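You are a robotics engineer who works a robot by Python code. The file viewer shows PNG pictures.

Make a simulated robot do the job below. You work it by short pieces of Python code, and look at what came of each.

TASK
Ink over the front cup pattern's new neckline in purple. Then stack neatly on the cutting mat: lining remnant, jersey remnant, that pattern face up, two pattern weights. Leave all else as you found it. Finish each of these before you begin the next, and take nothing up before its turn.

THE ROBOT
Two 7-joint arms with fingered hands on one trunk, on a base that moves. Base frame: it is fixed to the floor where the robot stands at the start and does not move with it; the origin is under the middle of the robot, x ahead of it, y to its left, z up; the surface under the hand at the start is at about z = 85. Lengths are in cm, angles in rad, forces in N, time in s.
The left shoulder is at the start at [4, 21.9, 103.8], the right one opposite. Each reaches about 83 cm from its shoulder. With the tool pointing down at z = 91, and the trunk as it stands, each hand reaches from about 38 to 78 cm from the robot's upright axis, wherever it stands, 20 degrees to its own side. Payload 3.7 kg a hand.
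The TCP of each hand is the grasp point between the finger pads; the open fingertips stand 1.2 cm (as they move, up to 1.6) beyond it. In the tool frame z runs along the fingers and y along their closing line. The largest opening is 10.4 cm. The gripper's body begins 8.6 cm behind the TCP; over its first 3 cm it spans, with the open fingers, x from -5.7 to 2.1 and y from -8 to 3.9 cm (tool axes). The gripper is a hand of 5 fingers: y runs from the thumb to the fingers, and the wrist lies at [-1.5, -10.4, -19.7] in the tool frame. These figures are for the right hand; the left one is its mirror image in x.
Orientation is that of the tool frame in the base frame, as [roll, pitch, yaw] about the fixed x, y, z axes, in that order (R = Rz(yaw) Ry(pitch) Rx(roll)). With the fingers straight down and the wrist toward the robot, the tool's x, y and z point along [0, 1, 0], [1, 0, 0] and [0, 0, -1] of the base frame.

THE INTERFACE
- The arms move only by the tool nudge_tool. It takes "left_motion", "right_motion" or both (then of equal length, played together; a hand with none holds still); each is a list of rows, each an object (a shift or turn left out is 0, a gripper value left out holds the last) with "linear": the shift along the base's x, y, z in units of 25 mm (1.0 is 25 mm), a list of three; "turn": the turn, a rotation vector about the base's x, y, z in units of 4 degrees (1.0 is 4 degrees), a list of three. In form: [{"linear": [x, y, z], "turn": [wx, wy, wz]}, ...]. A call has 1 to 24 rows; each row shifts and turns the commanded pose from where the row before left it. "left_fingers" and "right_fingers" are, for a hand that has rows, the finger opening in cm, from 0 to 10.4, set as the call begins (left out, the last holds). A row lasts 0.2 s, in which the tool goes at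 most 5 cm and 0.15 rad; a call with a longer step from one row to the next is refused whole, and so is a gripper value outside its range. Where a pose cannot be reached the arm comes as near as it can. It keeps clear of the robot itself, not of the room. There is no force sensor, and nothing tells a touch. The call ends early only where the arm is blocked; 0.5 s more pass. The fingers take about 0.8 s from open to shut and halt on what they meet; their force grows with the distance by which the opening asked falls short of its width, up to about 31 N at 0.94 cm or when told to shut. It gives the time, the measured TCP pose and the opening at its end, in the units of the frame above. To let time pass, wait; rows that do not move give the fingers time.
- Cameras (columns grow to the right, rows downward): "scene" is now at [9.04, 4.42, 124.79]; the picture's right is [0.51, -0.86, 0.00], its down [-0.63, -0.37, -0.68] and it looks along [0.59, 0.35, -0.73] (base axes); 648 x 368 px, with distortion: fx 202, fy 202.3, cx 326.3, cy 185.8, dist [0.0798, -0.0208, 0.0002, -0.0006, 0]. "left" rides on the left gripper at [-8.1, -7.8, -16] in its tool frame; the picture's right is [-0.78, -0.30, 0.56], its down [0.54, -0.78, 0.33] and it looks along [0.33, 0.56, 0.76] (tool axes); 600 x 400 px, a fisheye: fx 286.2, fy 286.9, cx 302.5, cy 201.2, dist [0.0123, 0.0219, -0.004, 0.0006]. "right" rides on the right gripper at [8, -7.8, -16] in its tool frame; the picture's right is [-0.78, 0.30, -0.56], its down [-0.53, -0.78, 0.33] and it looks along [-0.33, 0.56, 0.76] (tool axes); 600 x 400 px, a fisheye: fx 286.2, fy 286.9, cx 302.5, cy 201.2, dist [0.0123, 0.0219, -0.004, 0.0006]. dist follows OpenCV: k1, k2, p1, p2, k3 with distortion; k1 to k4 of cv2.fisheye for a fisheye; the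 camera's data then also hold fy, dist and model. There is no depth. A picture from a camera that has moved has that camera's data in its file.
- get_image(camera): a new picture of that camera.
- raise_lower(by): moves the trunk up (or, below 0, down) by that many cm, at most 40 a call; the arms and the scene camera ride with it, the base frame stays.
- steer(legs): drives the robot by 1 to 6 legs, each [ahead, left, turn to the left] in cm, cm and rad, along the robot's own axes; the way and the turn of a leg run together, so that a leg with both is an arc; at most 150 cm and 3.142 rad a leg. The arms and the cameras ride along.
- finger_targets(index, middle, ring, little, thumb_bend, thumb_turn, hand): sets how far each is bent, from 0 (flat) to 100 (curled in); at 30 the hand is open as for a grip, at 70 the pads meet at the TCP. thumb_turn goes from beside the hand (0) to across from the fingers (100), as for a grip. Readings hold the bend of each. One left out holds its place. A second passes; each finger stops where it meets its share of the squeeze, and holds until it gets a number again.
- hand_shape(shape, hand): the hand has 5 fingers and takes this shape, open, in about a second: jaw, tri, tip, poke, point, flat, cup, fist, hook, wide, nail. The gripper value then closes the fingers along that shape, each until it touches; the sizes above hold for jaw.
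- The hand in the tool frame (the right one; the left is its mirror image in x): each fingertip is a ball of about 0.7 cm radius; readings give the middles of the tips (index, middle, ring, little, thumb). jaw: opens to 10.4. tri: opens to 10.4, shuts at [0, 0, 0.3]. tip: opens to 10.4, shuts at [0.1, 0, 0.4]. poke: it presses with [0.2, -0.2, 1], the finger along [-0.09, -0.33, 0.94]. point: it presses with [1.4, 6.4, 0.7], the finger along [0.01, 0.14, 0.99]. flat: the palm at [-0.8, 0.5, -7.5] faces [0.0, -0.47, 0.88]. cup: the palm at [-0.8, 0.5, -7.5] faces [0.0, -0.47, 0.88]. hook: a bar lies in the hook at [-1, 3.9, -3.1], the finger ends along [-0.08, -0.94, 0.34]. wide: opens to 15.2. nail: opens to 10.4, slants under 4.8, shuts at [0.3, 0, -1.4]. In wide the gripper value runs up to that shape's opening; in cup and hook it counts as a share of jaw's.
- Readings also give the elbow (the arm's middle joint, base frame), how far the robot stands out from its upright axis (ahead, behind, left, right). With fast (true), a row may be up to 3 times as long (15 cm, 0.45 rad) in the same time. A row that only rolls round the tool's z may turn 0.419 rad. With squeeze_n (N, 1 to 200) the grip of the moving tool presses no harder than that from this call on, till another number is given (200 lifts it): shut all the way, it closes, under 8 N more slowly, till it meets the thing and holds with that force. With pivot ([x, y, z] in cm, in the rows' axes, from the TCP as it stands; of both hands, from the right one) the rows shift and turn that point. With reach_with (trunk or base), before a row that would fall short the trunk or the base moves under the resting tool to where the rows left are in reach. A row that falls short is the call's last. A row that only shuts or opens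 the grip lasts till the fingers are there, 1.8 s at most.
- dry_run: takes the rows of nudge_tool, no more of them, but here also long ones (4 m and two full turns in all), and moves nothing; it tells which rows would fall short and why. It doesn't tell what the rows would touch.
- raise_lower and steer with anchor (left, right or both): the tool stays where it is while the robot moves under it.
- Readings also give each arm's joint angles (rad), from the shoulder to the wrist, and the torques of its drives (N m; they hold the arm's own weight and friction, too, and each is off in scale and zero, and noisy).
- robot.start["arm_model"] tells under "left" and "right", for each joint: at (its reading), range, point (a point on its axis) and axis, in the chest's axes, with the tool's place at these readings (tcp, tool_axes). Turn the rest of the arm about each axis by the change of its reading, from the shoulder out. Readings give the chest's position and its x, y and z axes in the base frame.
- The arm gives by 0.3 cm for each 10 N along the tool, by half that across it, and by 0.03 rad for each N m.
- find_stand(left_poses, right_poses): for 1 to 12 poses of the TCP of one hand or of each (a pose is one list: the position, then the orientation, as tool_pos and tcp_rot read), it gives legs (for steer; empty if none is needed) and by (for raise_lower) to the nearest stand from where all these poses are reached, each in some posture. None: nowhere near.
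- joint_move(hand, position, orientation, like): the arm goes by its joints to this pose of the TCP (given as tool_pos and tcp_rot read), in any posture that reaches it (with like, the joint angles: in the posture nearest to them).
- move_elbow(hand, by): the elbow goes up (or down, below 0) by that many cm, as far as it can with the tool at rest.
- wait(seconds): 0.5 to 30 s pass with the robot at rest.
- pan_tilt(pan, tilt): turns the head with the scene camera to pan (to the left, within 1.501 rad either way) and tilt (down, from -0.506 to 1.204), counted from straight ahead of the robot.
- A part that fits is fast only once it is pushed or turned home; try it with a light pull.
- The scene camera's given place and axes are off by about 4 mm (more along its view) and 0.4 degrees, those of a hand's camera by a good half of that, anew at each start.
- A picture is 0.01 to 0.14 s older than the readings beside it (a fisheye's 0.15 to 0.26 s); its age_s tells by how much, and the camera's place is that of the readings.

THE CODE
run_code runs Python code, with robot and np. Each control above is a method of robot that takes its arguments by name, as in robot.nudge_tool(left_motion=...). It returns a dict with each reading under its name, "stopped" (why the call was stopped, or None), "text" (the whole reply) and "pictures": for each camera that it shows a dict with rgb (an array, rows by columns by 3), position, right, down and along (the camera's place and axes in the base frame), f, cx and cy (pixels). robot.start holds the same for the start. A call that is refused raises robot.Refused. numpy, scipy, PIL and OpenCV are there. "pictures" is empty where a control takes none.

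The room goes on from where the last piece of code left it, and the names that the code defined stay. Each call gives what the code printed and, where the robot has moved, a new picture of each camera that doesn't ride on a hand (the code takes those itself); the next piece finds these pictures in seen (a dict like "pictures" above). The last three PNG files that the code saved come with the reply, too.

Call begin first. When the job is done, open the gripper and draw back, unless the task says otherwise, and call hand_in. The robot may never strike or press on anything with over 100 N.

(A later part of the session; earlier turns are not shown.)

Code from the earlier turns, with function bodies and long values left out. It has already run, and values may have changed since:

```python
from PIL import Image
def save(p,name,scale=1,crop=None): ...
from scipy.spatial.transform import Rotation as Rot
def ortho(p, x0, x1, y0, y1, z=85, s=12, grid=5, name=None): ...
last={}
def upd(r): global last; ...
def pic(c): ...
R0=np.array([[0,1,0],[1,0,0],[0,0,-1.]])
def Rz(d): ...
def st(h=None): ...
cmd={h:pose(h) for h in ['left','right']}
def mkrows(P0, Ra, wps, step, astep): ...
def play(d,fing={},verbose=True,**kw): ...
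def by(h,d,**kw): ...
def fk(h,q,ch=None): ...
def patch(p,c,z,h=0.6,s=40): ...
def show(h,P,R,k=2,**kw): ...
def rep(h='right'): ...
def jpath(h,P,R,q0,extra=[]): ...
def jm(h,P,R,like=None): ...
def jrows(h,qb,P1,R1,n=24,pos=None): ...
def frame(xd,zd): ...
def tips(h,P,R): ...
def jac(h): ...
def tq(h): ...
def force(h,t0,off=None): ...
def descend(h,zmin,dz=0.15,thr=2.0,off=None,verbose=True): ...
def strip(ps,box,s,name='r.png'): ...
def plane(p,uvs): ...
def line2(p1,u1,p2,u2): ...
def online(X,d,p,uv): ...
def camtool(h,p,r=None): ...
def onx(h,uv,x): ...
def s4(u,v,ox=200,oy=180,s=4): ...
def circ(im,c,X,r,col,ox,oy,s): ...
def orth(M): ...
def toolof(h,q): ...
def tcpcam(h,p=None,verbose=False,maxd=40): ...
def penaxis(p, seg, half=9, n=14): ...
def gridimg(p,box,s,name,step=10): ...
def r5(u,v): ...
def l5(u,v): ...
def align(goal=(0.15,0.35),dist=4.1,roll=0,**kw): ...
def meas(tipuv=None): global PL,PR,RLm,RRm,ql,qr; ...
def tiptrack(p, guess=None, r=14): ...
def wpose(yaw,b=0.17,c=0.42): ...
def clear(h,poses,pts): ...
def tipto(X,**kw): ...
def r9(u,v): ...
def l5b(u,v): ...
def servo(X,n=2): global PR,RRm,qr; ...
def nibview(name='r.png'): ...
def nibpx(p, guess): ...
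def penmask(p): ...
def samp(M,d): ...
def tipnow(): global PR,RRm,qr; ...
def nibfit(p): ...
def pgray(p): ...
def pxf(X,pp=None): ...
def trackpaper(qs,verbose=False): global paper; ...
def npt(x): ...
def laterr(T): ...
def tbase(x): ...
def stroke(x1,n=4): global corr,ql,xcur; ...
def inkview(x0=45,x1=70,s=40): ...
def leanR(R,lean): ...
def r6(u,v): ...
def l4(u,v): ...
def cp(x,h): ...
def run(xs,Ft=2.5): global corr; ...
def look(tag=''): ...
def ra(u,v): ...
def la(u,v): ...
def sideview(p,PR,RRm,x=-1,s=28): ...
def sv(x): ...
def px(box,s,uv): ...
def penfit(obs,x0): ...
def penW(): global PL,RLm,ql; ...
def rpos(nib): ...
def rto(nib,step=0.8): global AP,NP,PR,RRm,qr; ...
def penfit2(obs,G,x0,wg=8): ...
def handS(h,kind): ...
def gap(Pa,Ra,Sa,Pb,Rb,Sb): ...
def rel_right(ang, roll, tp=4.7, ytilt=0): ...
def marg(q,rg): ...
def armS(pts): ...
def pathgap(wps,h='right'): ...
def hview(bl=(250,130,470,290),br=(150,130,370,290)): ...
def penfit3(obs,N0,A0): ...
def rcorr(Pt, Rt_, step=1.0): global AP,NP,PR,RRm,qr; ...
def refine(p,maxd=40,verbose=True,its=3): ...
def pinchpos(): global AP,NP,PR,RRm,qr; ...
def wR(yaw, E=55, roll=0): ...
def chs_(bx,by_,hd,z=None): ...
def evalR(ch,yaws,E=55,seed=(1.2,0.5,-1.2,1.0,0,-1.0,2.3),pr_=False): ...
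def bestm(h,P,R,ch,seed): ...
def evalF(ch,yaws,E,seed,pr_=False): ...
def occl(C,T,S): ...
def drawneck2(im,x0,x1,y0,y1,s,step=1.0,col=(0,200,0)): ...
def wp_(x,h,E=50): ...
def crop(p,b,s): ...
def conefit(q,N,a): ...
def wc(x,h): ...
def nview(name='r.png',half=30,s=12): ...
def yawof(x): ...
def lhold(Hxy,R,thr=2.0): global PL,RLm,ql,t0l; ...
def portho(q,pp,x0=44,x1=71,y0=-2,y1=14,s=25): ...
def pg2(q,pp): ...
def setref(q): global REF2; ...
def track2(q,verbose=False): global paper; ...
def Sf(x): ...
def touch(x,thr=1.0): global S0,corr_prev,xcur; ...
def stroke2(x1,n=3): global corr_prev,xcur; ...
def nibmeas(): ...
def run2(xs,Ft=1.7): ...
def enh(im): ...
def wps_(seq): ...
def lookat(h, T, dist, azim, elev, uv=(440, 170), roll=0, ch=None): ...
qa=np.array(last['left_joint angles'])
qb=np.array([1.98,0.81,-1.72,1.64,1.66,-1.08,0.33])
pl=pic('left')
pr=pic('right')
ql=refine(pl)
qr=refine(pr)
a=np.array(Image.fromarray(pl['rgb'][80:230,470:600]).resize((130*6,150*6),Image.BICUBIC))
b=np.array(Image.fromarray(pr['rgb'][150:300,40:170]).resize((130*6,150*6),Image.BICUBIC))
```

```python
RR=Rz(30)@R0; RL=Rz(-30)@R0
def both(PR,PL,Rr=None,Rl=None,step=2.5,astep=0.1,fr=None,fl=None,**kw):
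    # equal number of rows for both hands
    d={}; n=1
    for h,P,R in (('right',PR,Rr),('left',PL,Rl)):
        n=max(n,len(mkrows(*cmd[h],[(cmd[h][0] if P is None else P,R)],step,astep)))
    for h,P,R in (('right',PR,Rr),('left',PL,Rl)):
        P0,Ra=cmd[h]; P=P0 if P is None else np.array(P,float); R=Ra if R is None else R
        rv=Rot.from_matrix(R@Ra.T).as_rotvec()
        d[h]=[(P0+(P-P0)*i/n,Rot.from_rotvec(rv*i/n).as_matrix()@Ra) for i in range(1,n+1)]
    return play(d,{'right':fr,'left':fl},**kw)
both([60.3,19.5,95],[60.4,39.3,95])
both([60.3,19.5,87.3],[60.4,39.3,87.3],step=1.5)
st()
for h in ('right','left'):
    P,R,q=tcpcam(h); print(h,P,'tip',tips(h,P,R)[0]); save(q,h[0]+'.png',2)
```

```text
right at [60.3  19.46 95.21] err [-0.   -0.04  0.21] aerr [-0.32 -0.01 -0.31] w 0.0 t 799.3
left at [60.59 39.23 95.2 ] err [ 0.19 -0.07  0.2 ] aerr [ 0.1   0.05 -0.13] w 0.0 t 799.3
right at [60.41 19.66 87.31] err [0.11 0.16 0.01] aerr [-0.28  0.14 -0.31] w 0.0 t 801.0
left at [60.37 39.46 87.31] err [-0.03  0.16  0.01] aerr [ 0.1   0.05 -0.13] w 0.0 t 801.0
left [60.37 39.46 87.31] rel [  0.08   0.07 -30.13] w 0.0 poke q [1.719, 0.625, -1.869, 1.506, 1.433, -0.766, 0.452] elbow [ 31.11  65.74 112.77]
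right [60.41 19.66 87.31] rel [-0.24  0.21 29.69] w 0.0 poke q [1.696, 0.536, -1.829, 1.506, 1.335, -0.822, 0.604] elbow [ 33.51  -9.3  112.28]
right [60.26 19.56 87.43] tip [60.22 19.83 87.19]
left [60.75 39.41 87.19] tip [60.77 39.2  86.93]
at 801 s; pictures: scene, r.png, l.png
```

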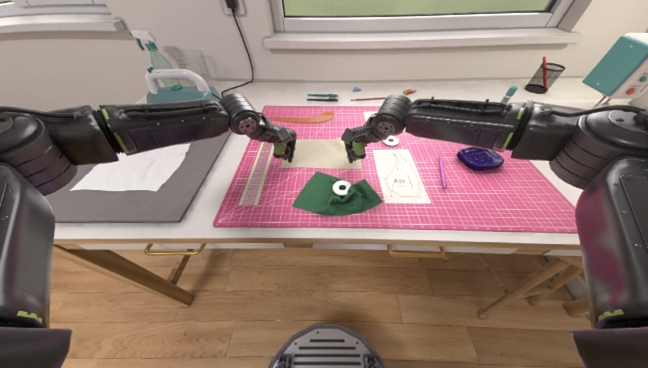

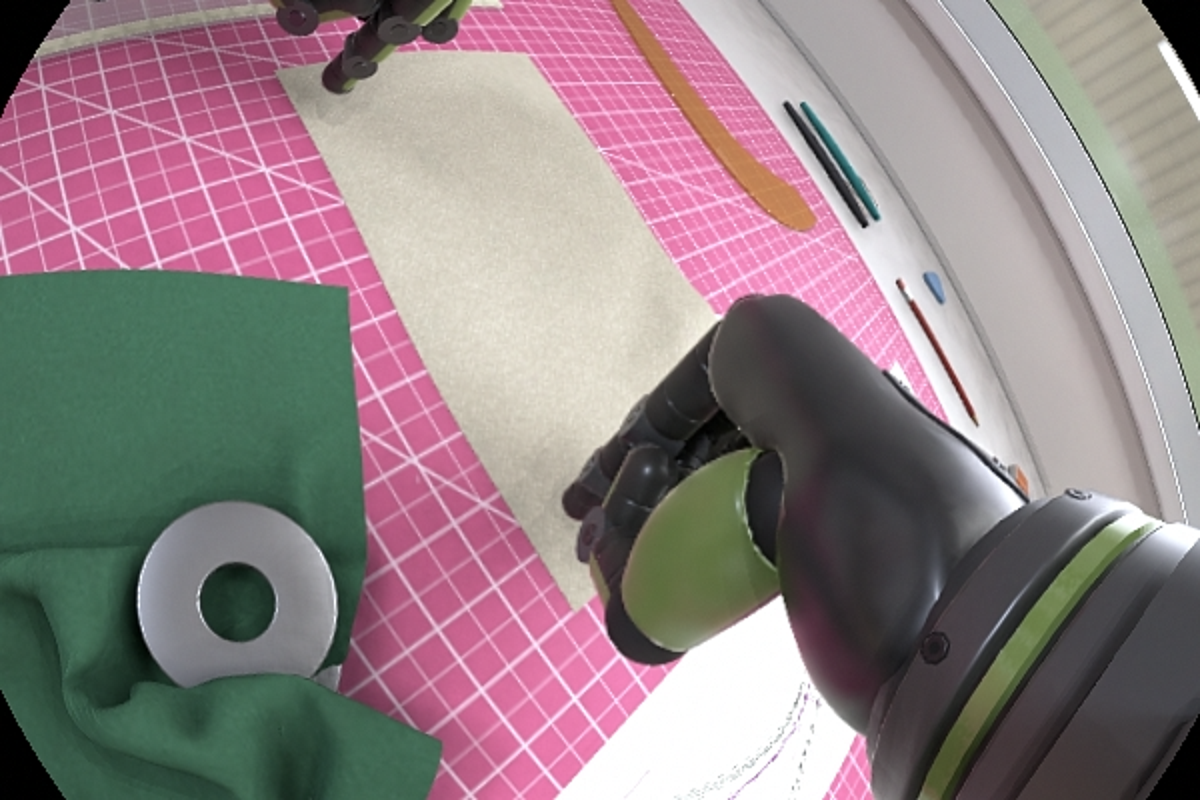

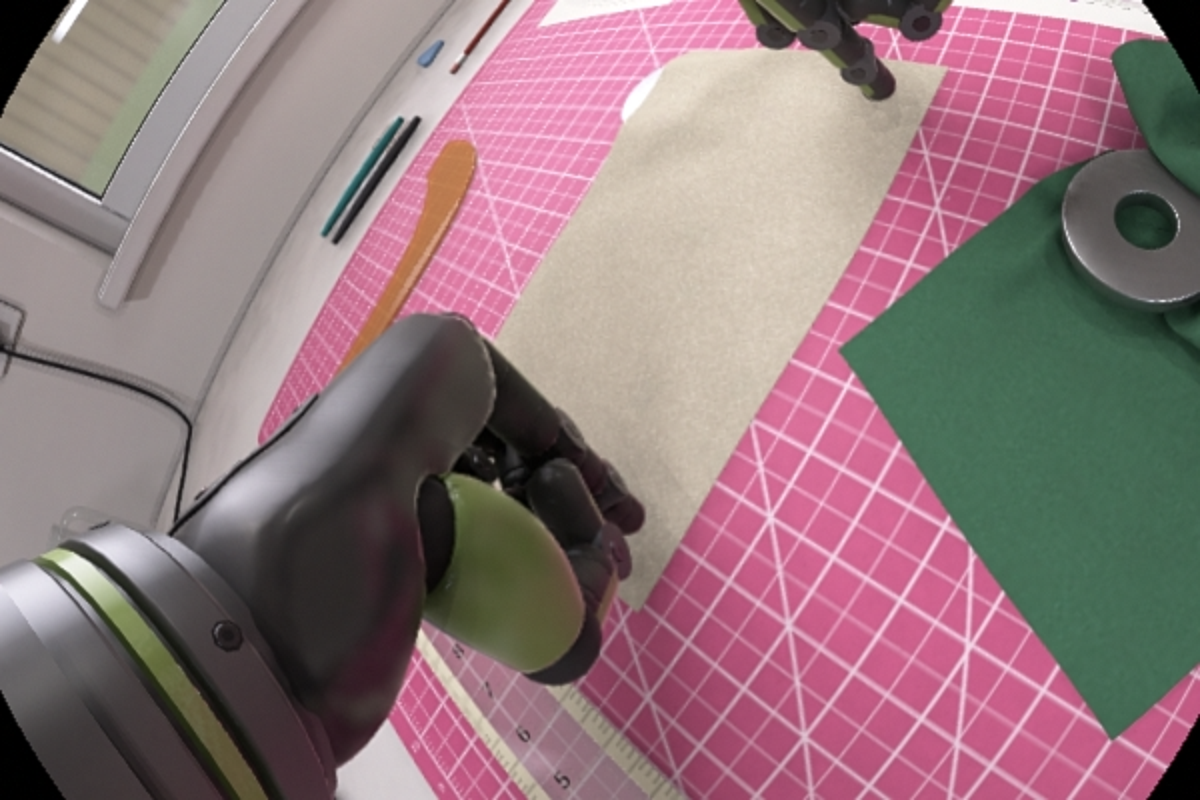

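```python
T0={}
for h in ('right','left'):
    print(h); by(h,[0,0,-0.3],verbose=False); T0[h]=tq(h); print(descend(h,85.8,dz=0.15,thr=2.5))
for h in ('right','left'):
    P,R,q=tcpcam(h); print(h,P,'tip',tips(h,P,R)[0], 'F',force(h,T0[h])); save(q,h[0]+'.png',2)
```

```text
right
cmd z 86.70 read 86.76 F [-0.43 -0.2   0.49]
cmd z 86.55 read 86.52 F [-0.5  -0.38  0.59]
cmd z 86.40 read 86.39 F [-0.33 -0.11  0.29]
cmd z 86.25 read 86.35 F [ 0.65 -0.04  1.51]
cmd z 86.10 read 86.34 F [ 0.81 -0.4   3.68]
True
left
cmd z 86.70 read 86.70 F [-0.79  0.35  0.86]
cmd z 86.55 read 86.71 F [-0.35  0.12  0.21]
cmd z 86.40 read 86.50 F [-1.14  0.32  0.97]
cmd z 86.25 read 86.40 F [-0.69  0.14  2.33]
cmd z 86.10 read 86.40 F [ 0.37 -1.03  3.3 ]
True
right [60.25 19.5  86.32] tip [60.27 19.67 86.07] F [-3.36 -2.    7.03]
left [60.65 39.25 86.28] tip [60.66 39.04 86.02] F [ 0.71 -1.11  3.03]
at 809 s; pictures: scene, r.png, l.png
```

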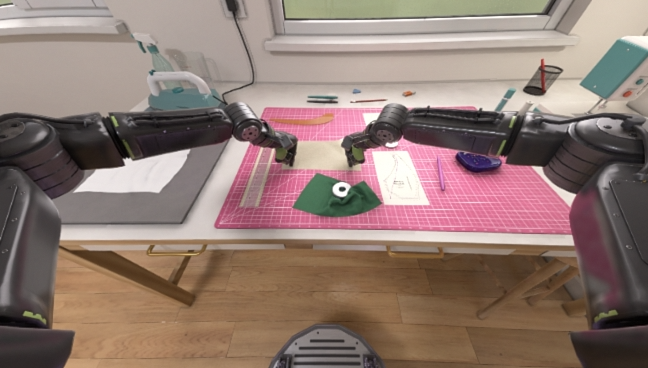

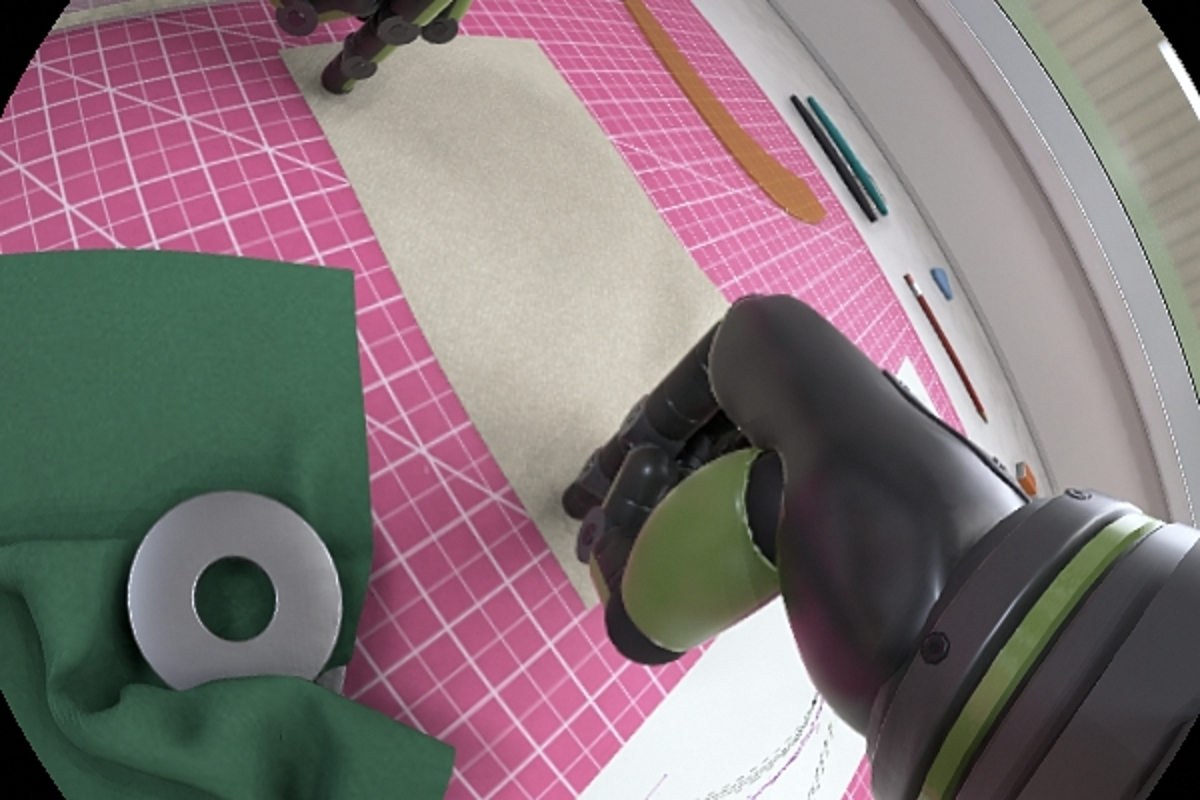

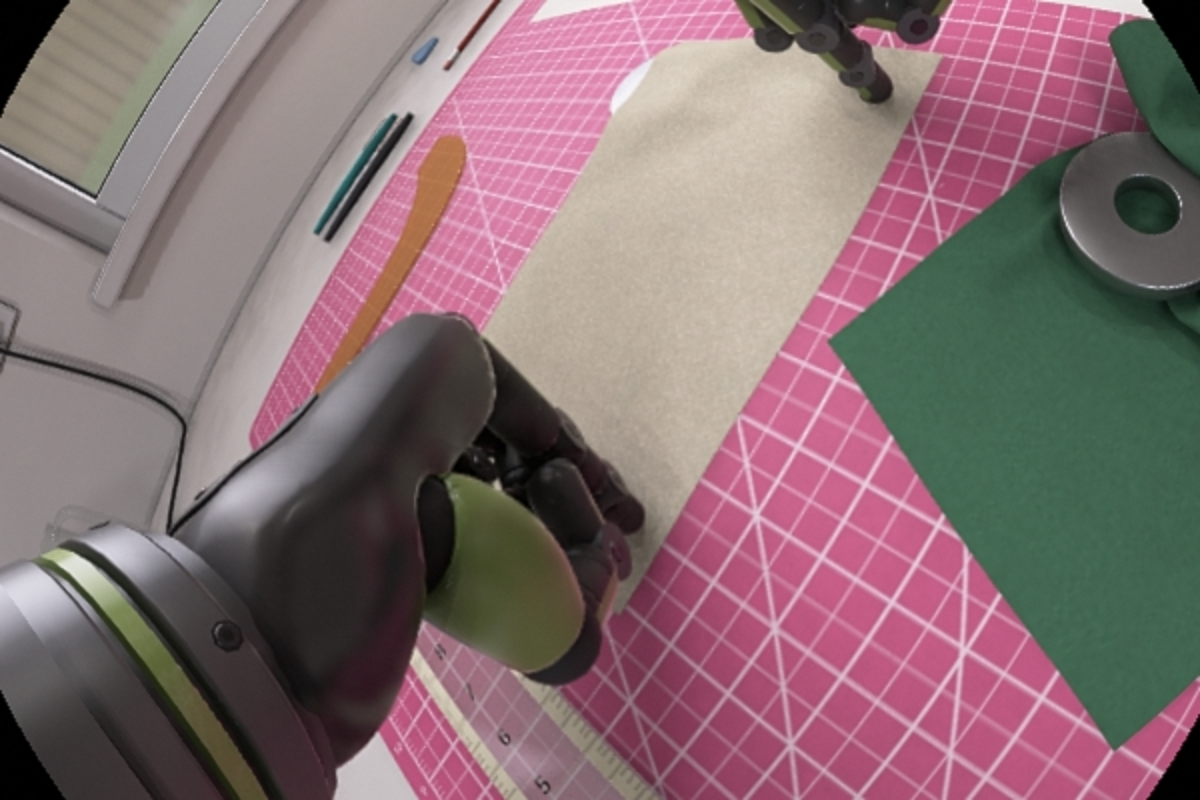

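```python
def look2(x0=36,x1=80,y0=-3,y1=50,z=85.2,s=14,name='o.png',raw=False):
    global ql,qr
    pl=pic('left'); pr=pic('right')
    out=[]
    try: ql=refine(pl)
    except Exception as e: print('L refine',e); ql=pl
    try: qr=refine(pr)
    except Exception as e: print('R refine',e); qr=pr
    Image.fromarray(np.hstack([ortho(ql,x0,x1,y0,y1,z=z,s=s),ortho(qr,x0,x1,y0,y1,z=z,s=s)])).save(name)
    if raw: save(pl,'l.png',2); save(pr,'r.png',2)
both(cmd['right'][0]+[-2,0,0],cmd['left'][0]+[-2,0,0],step=0.35)
print(force('right',T0['right']),force('left',T0['left']))
look2(raw=True)
```

```text
right at [58.4  19.49 86.28] err [ 0.1  -0.01  0.18] aerr [-0.   -0.11 -0.14] w 0.0 t 810.3
left at [58.59 39.3  86.39] err [ 0.19 -0.    0.29] aerr [-0.15 -0.15 -0.18] w 0.0 t 810.3
[ 0.37 -0.3   6.23] [ 1.89 -0.66  3.82]
n 159 / 170 dpos [ 0.24 -0.17 -0.11]
n 173 / 190 dpos [ 0.17 -0.09  0.07]
at 810 s; pictures: scene, o.png, l.png, r.png
```

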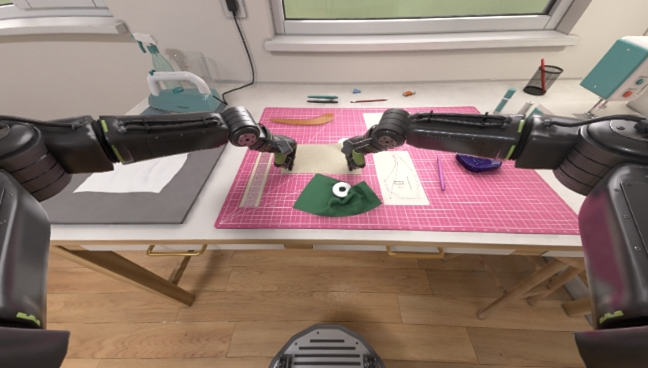

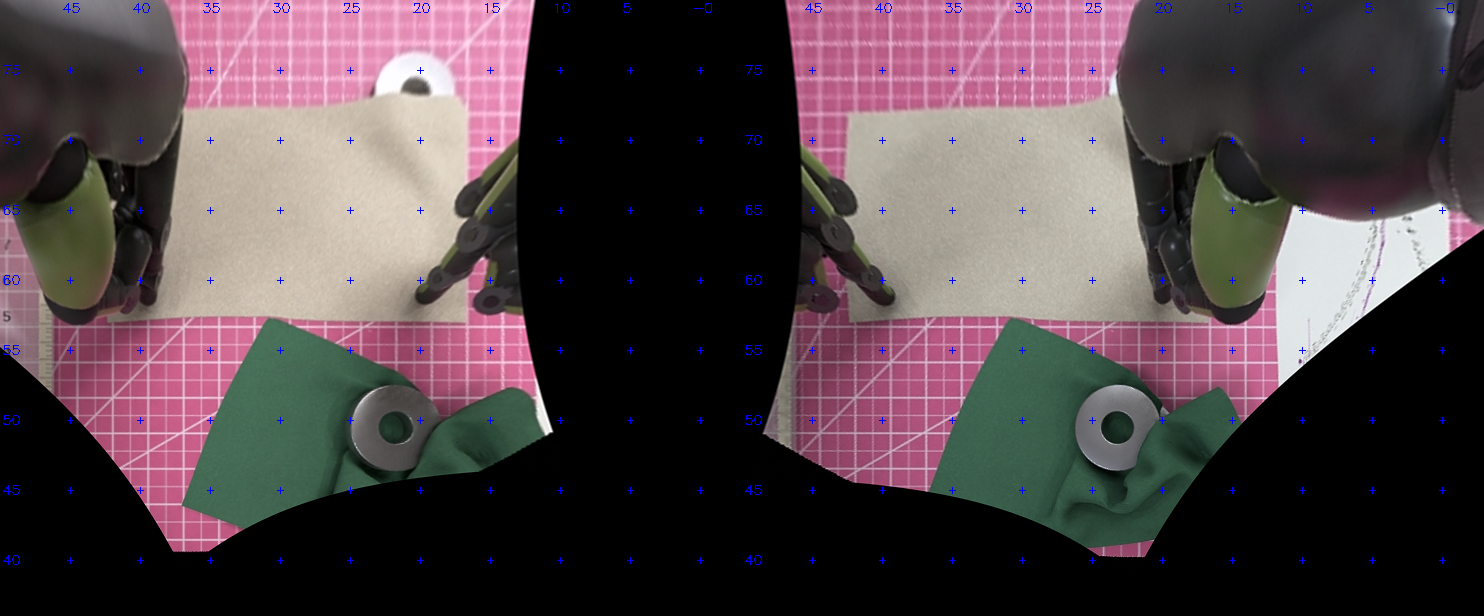

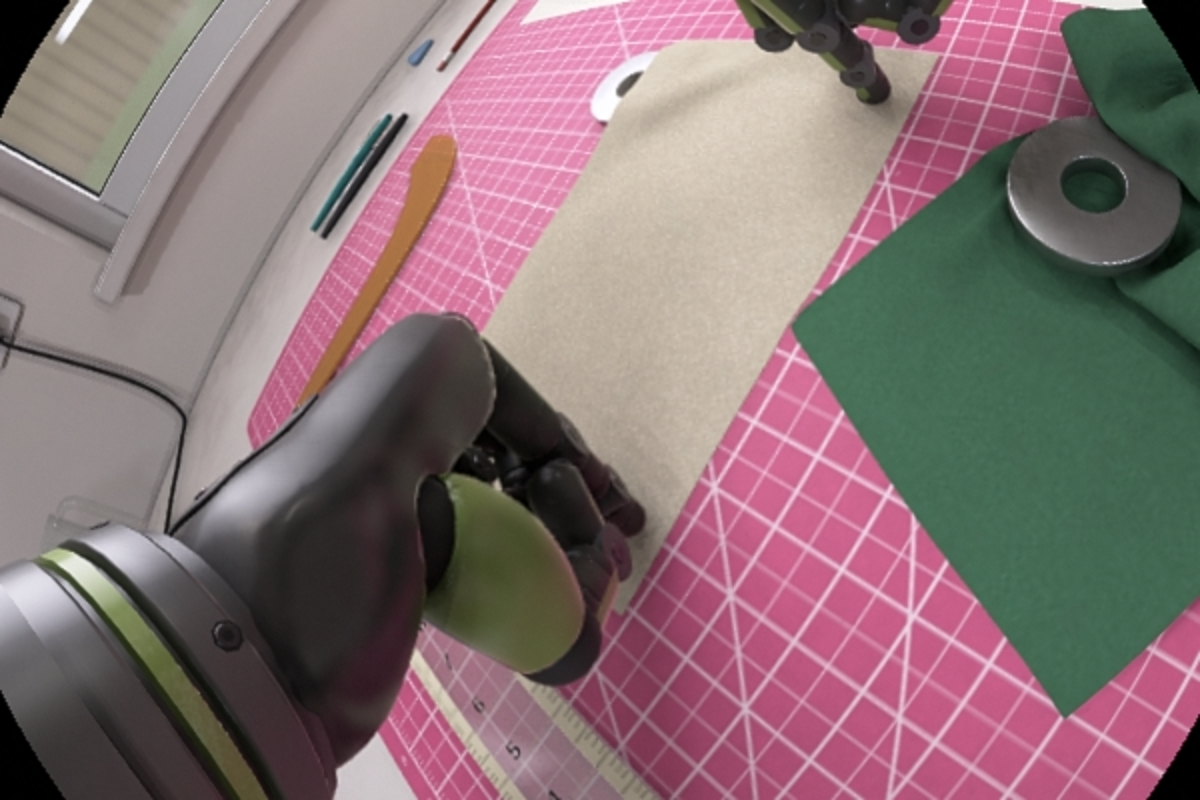

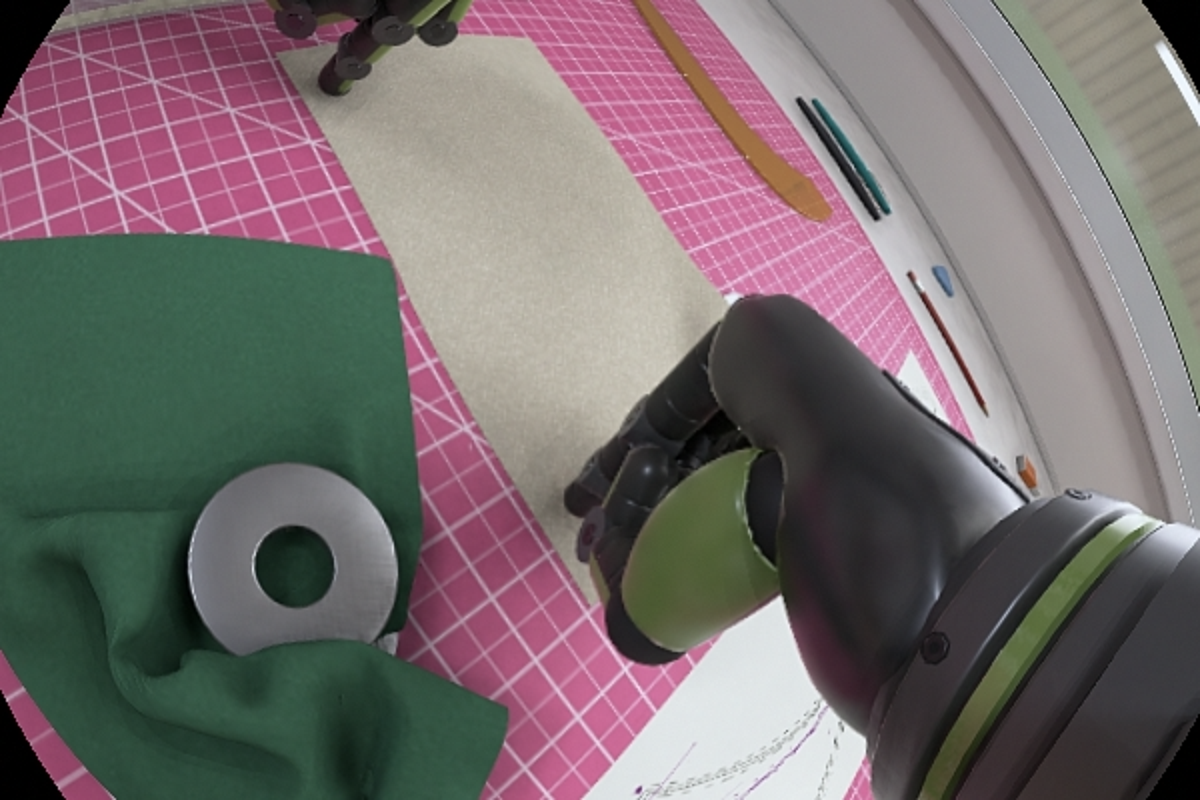

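```python
both(cmd['right'][0]+[-3.2,0,0.03],cmd['left'][0]+[-3.2,0,0],step=0.35)
print(force('right',T0['right']),force('left',T0['left']))
look2(raw=True)
```

```text
right at [55.16 19.37 86.52] err [ 0.06 -0.13  0.39] aerr [-0.03 -0.06 -0.14] w 0.0 t 812.9
left at [55.16 39.26 86.32] err [-0.04 -0.04  0.22] aerr [-0.1  -0.05 -0.18] w 0.0 t 812.9
[ 0.51 -0.43  5.59] [ 0.95 -0.34  4.41]
n 131 / 140 dpos [ 0.12 -0.12  0.03]
n 159 / 175 dpos [ 0.04 -0.13  0.08]
at 813 s; pictures: scene, o.png, l.png, r.png
```

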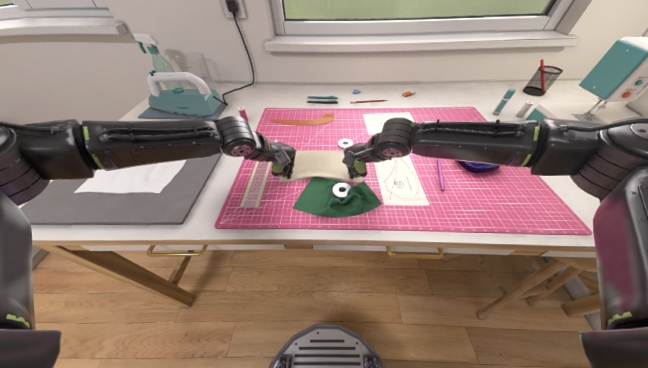

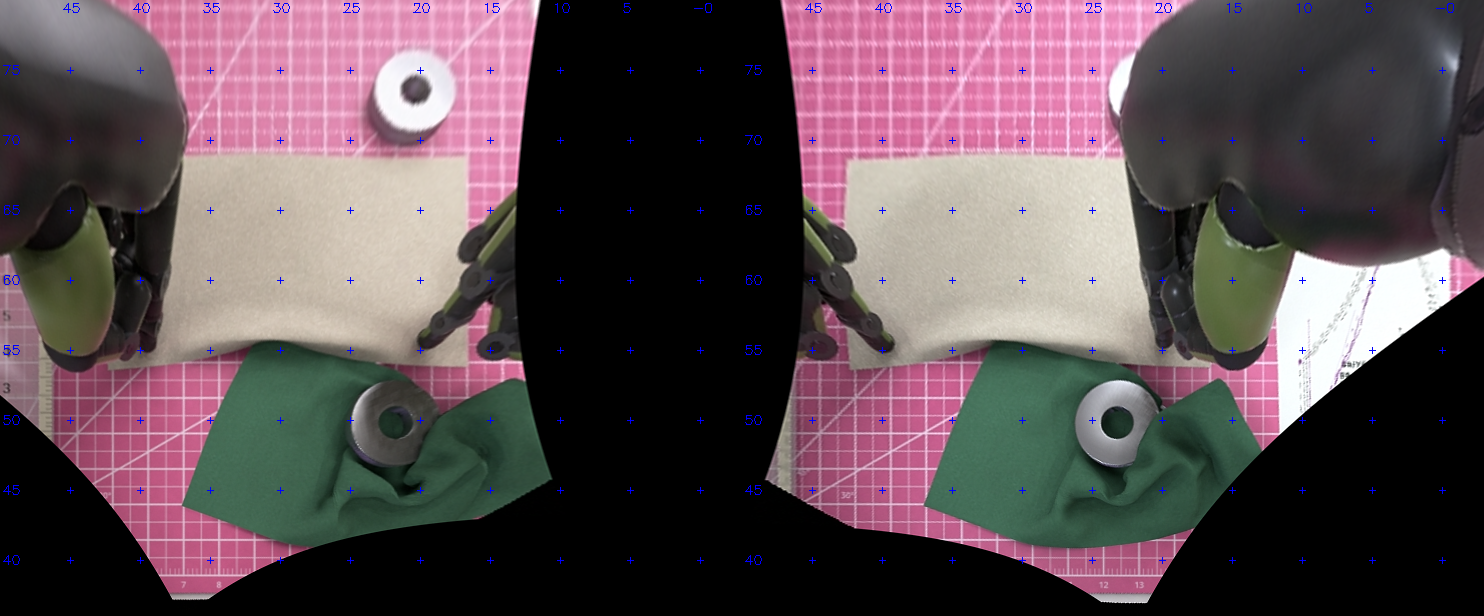

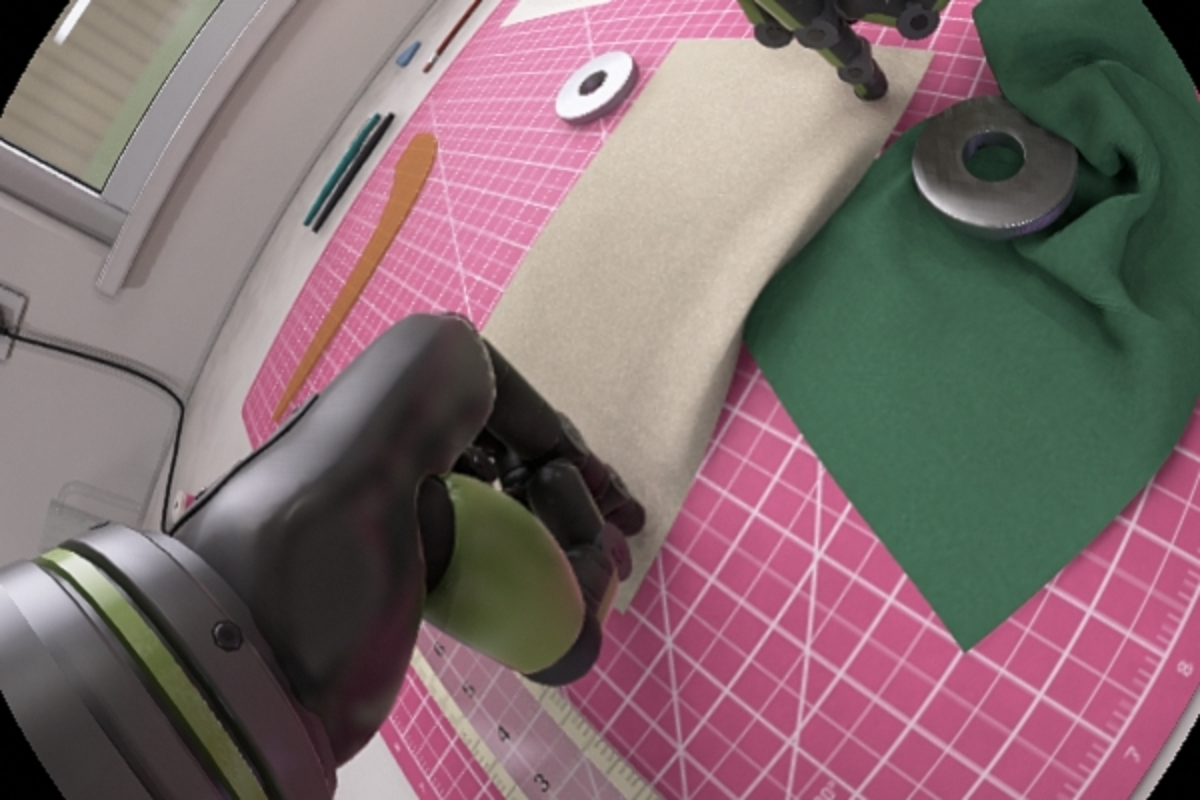

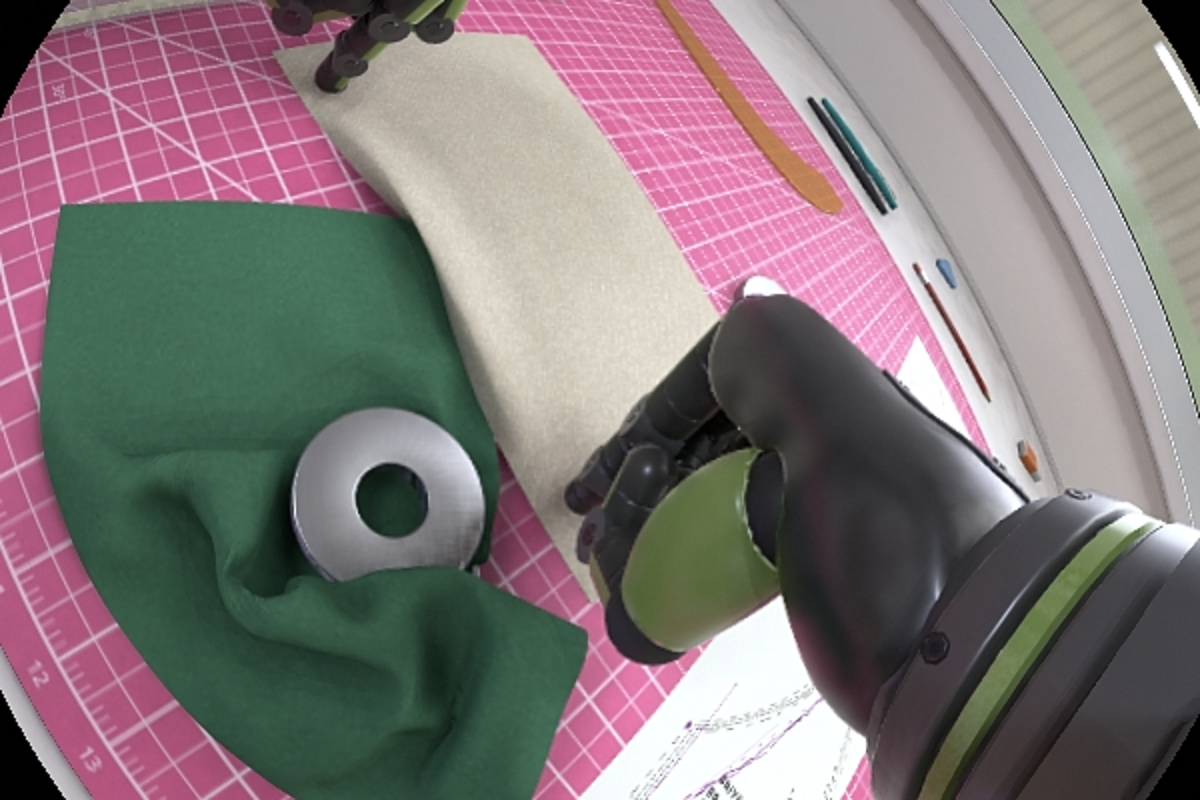

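```python
both(cmd['right'][0]+[0,0,1.2],cmd['left'][0]+[0,0,1.2],step=0.4)
both([52,10,96],[52,42,96],step=2)
look2(x0=36,x1=78,y0=5,y1=48,s=18,raw=True)
```

```text
right at [55.1  19.48 87.32] err [-0.   -0.02 -0.01] aerr [-0.23  0.17 -0.14] w 0.0 t 813.9
left at [55.22 39.34 87.43] err [0.02 0.04 0.13] aerr [-0.    0.11 -0.13] w 0.0 t 813.9
right at [51.92  9.98 96.19] err [-0.08 -0.02  0.19] aerr [-0.17  0.07 -0.14] w 0.0 t 815.8
left at [52.16 42.22 96.  ] err [0.16 0.22 0.  ] aerr [ 0.07  0.   -0.13] w 0.0 t 815.8
n 182 / 186 dpos [ 0.25 -0.17 -0.09]
n 234 / 243 dpos [ 0.01 -0.21 -0.08]
at 816 s; pictures: scene, o.png, l.png, r.png
```

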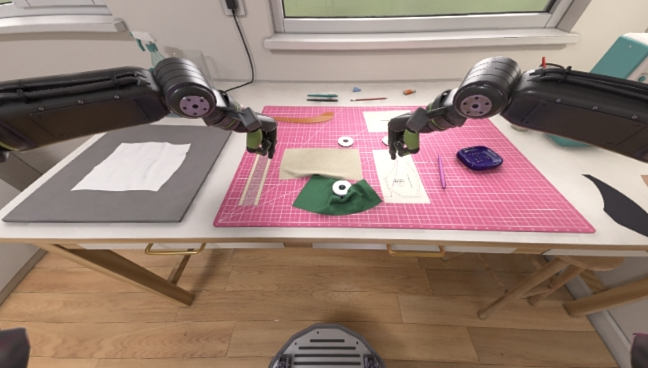

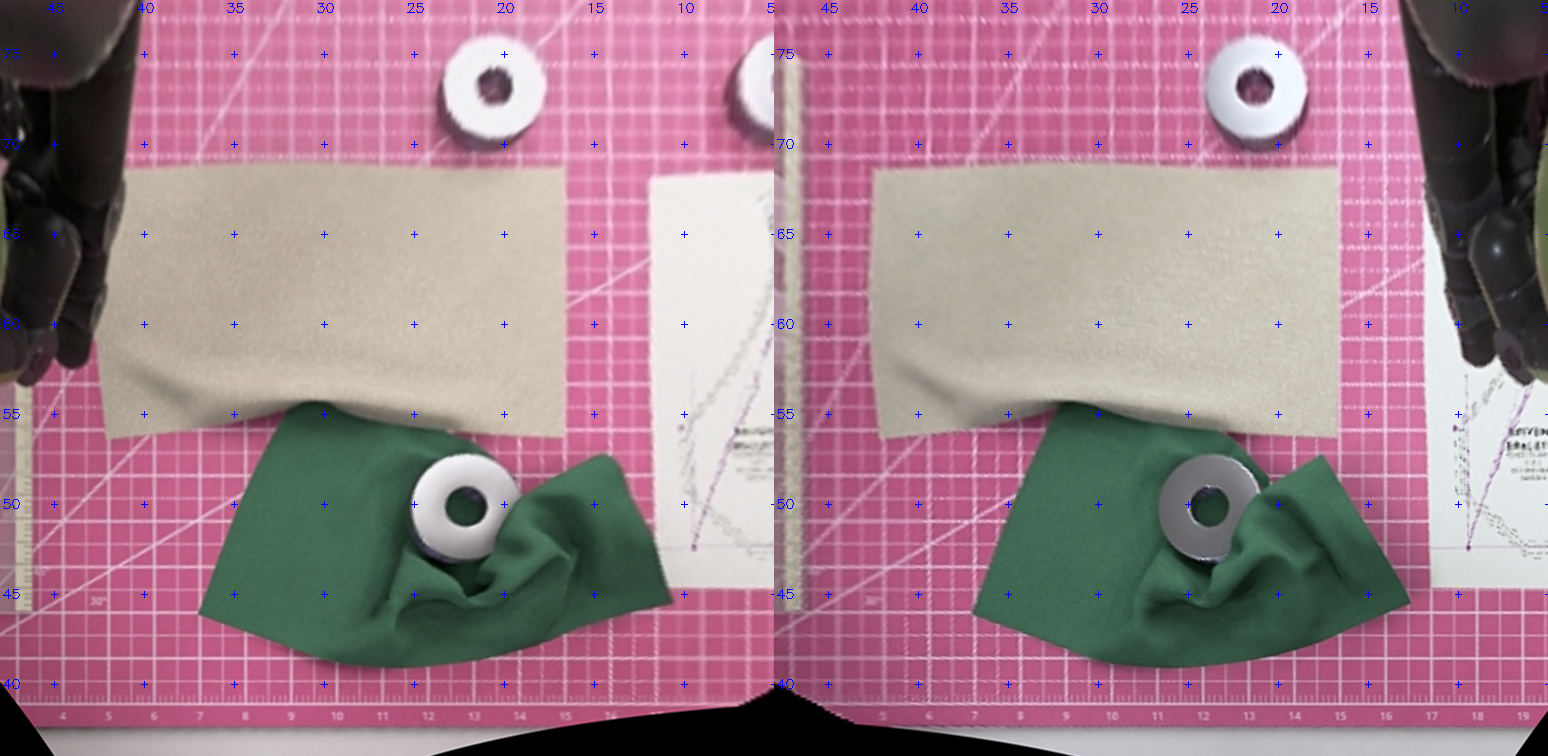

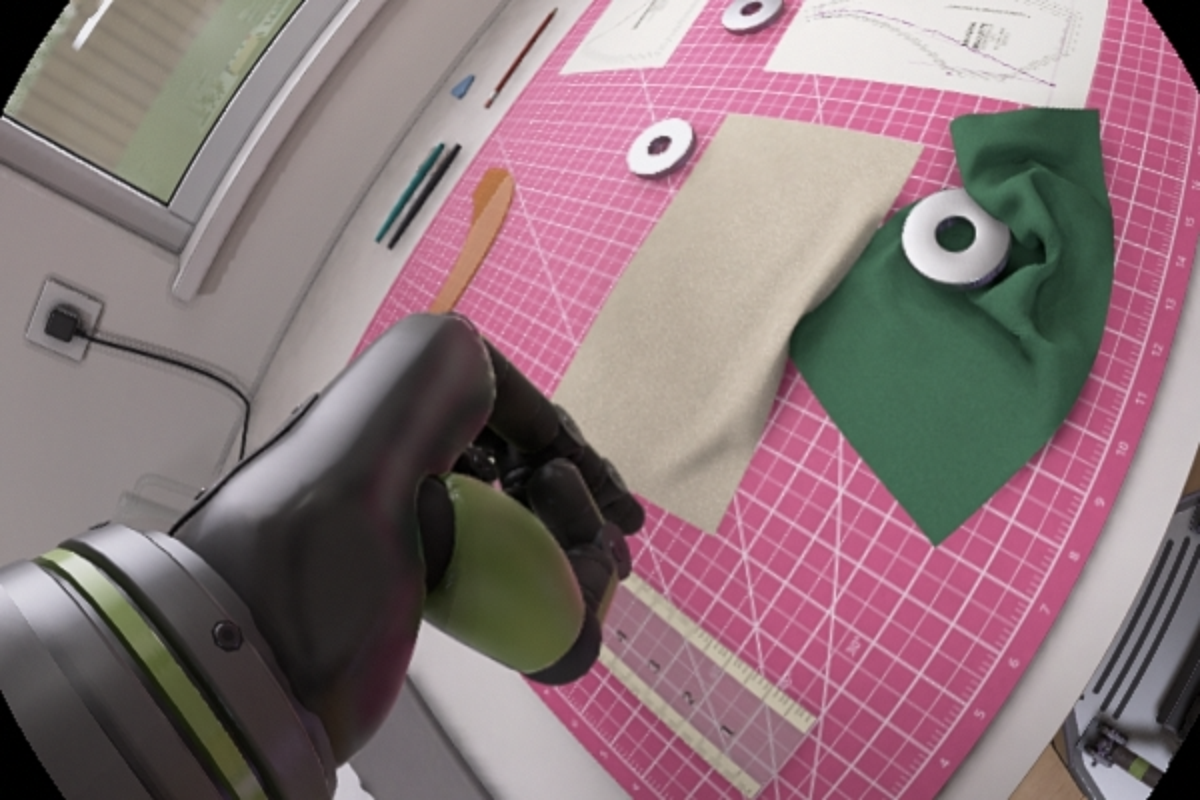

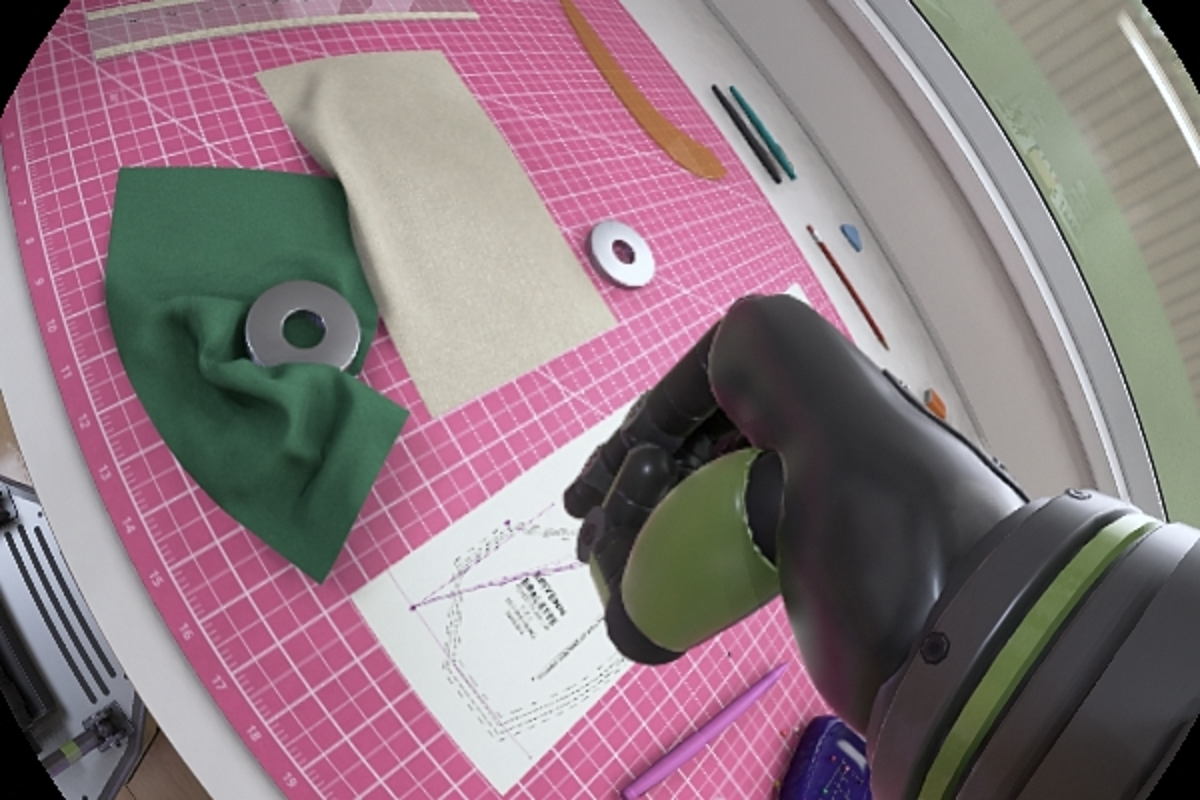

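```python
ims=[]
for pan in (1.5,-1.5):
    upd(robot.pan_tilt(pan=pan,tilt=0.9)); ims.append(pic('scene')['rgb'])
upd(robot.pan_tilt(pan=0,tilt=0.85))
Image.fromarray(np.vstack(ims)).resize((1296,1472),Image.BICUBIC).save('b.png')
print(last['text'])
```

```text
t: 822.8
left_tool_pos: [33.81, 57.91, 95.97]
left_tcp_rot: [-3.14, 0.001, 1.407]
left_grip_width: 0.0
left_shape: poke
left_bend: [71.0, 93.0, 95.0, 96.0, 100.0, 100.0]
left_fingertips: [[-0.19, -0.1, 0.18], [0.94, -0.34, -4.75], [2.51, -0.7, -5.44], [3.75, -0.74, -6.18], [-0.56, -0.29, -4.15]]
left_joint angles: [1.939, 0.857, -1.834, 1.878, 1.477, -0.948, 0.56]
left_joint torques: [13.93, -2.49, 6.35, -0.77, -0.37, 0.57, -0.03]
left_elbow: [-1.74, 75.98, 116.86]
right_tool_pos: [45.07, 27.72, 96.17]
right_tcp_rot: [-3.139, 0.002, 2.454]
right_grip_width: 0.0
right_shape: poke
right_bend: [71.0, 93.0, 95.0, 96.0, 100.0, 100.0]
right_fingertips: [[0.22, 0.08, 0.31], [-0.88, -0.39, -4.76], [-2.53, -0.65, -5.54], [-3.79, -0.84, -6.21], [0.61, -0.31, -4.16]]
right_joint angles: [1.894, 0.935, -1.768, 1.897, 1.464, -0.995, 0.524]
right_joint torques: [12.29, -2.43, 8.5, -2.48, -0.38, 0.59, 0.03]
right_elbow: [30.39, -9.2, 115.48]
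trunk travel left (down, up): [-33.3, 13.8]
robot x, y, heading: [-8.76, 25.29, 0.371]
stands out: [56.5, 38.3, 51.7, 53.3]
chest position: [-8.3, 25.53, 109.37]
chest axes: [[0.9315, 0.3637, -0.0019], [-0.3637, 0.9315, 0.0001], [0.0019, 0.0006, 1.0]]
head pan, tilt: [0.0, 0.852]
at 823 s; pictures: scene, b.png
```

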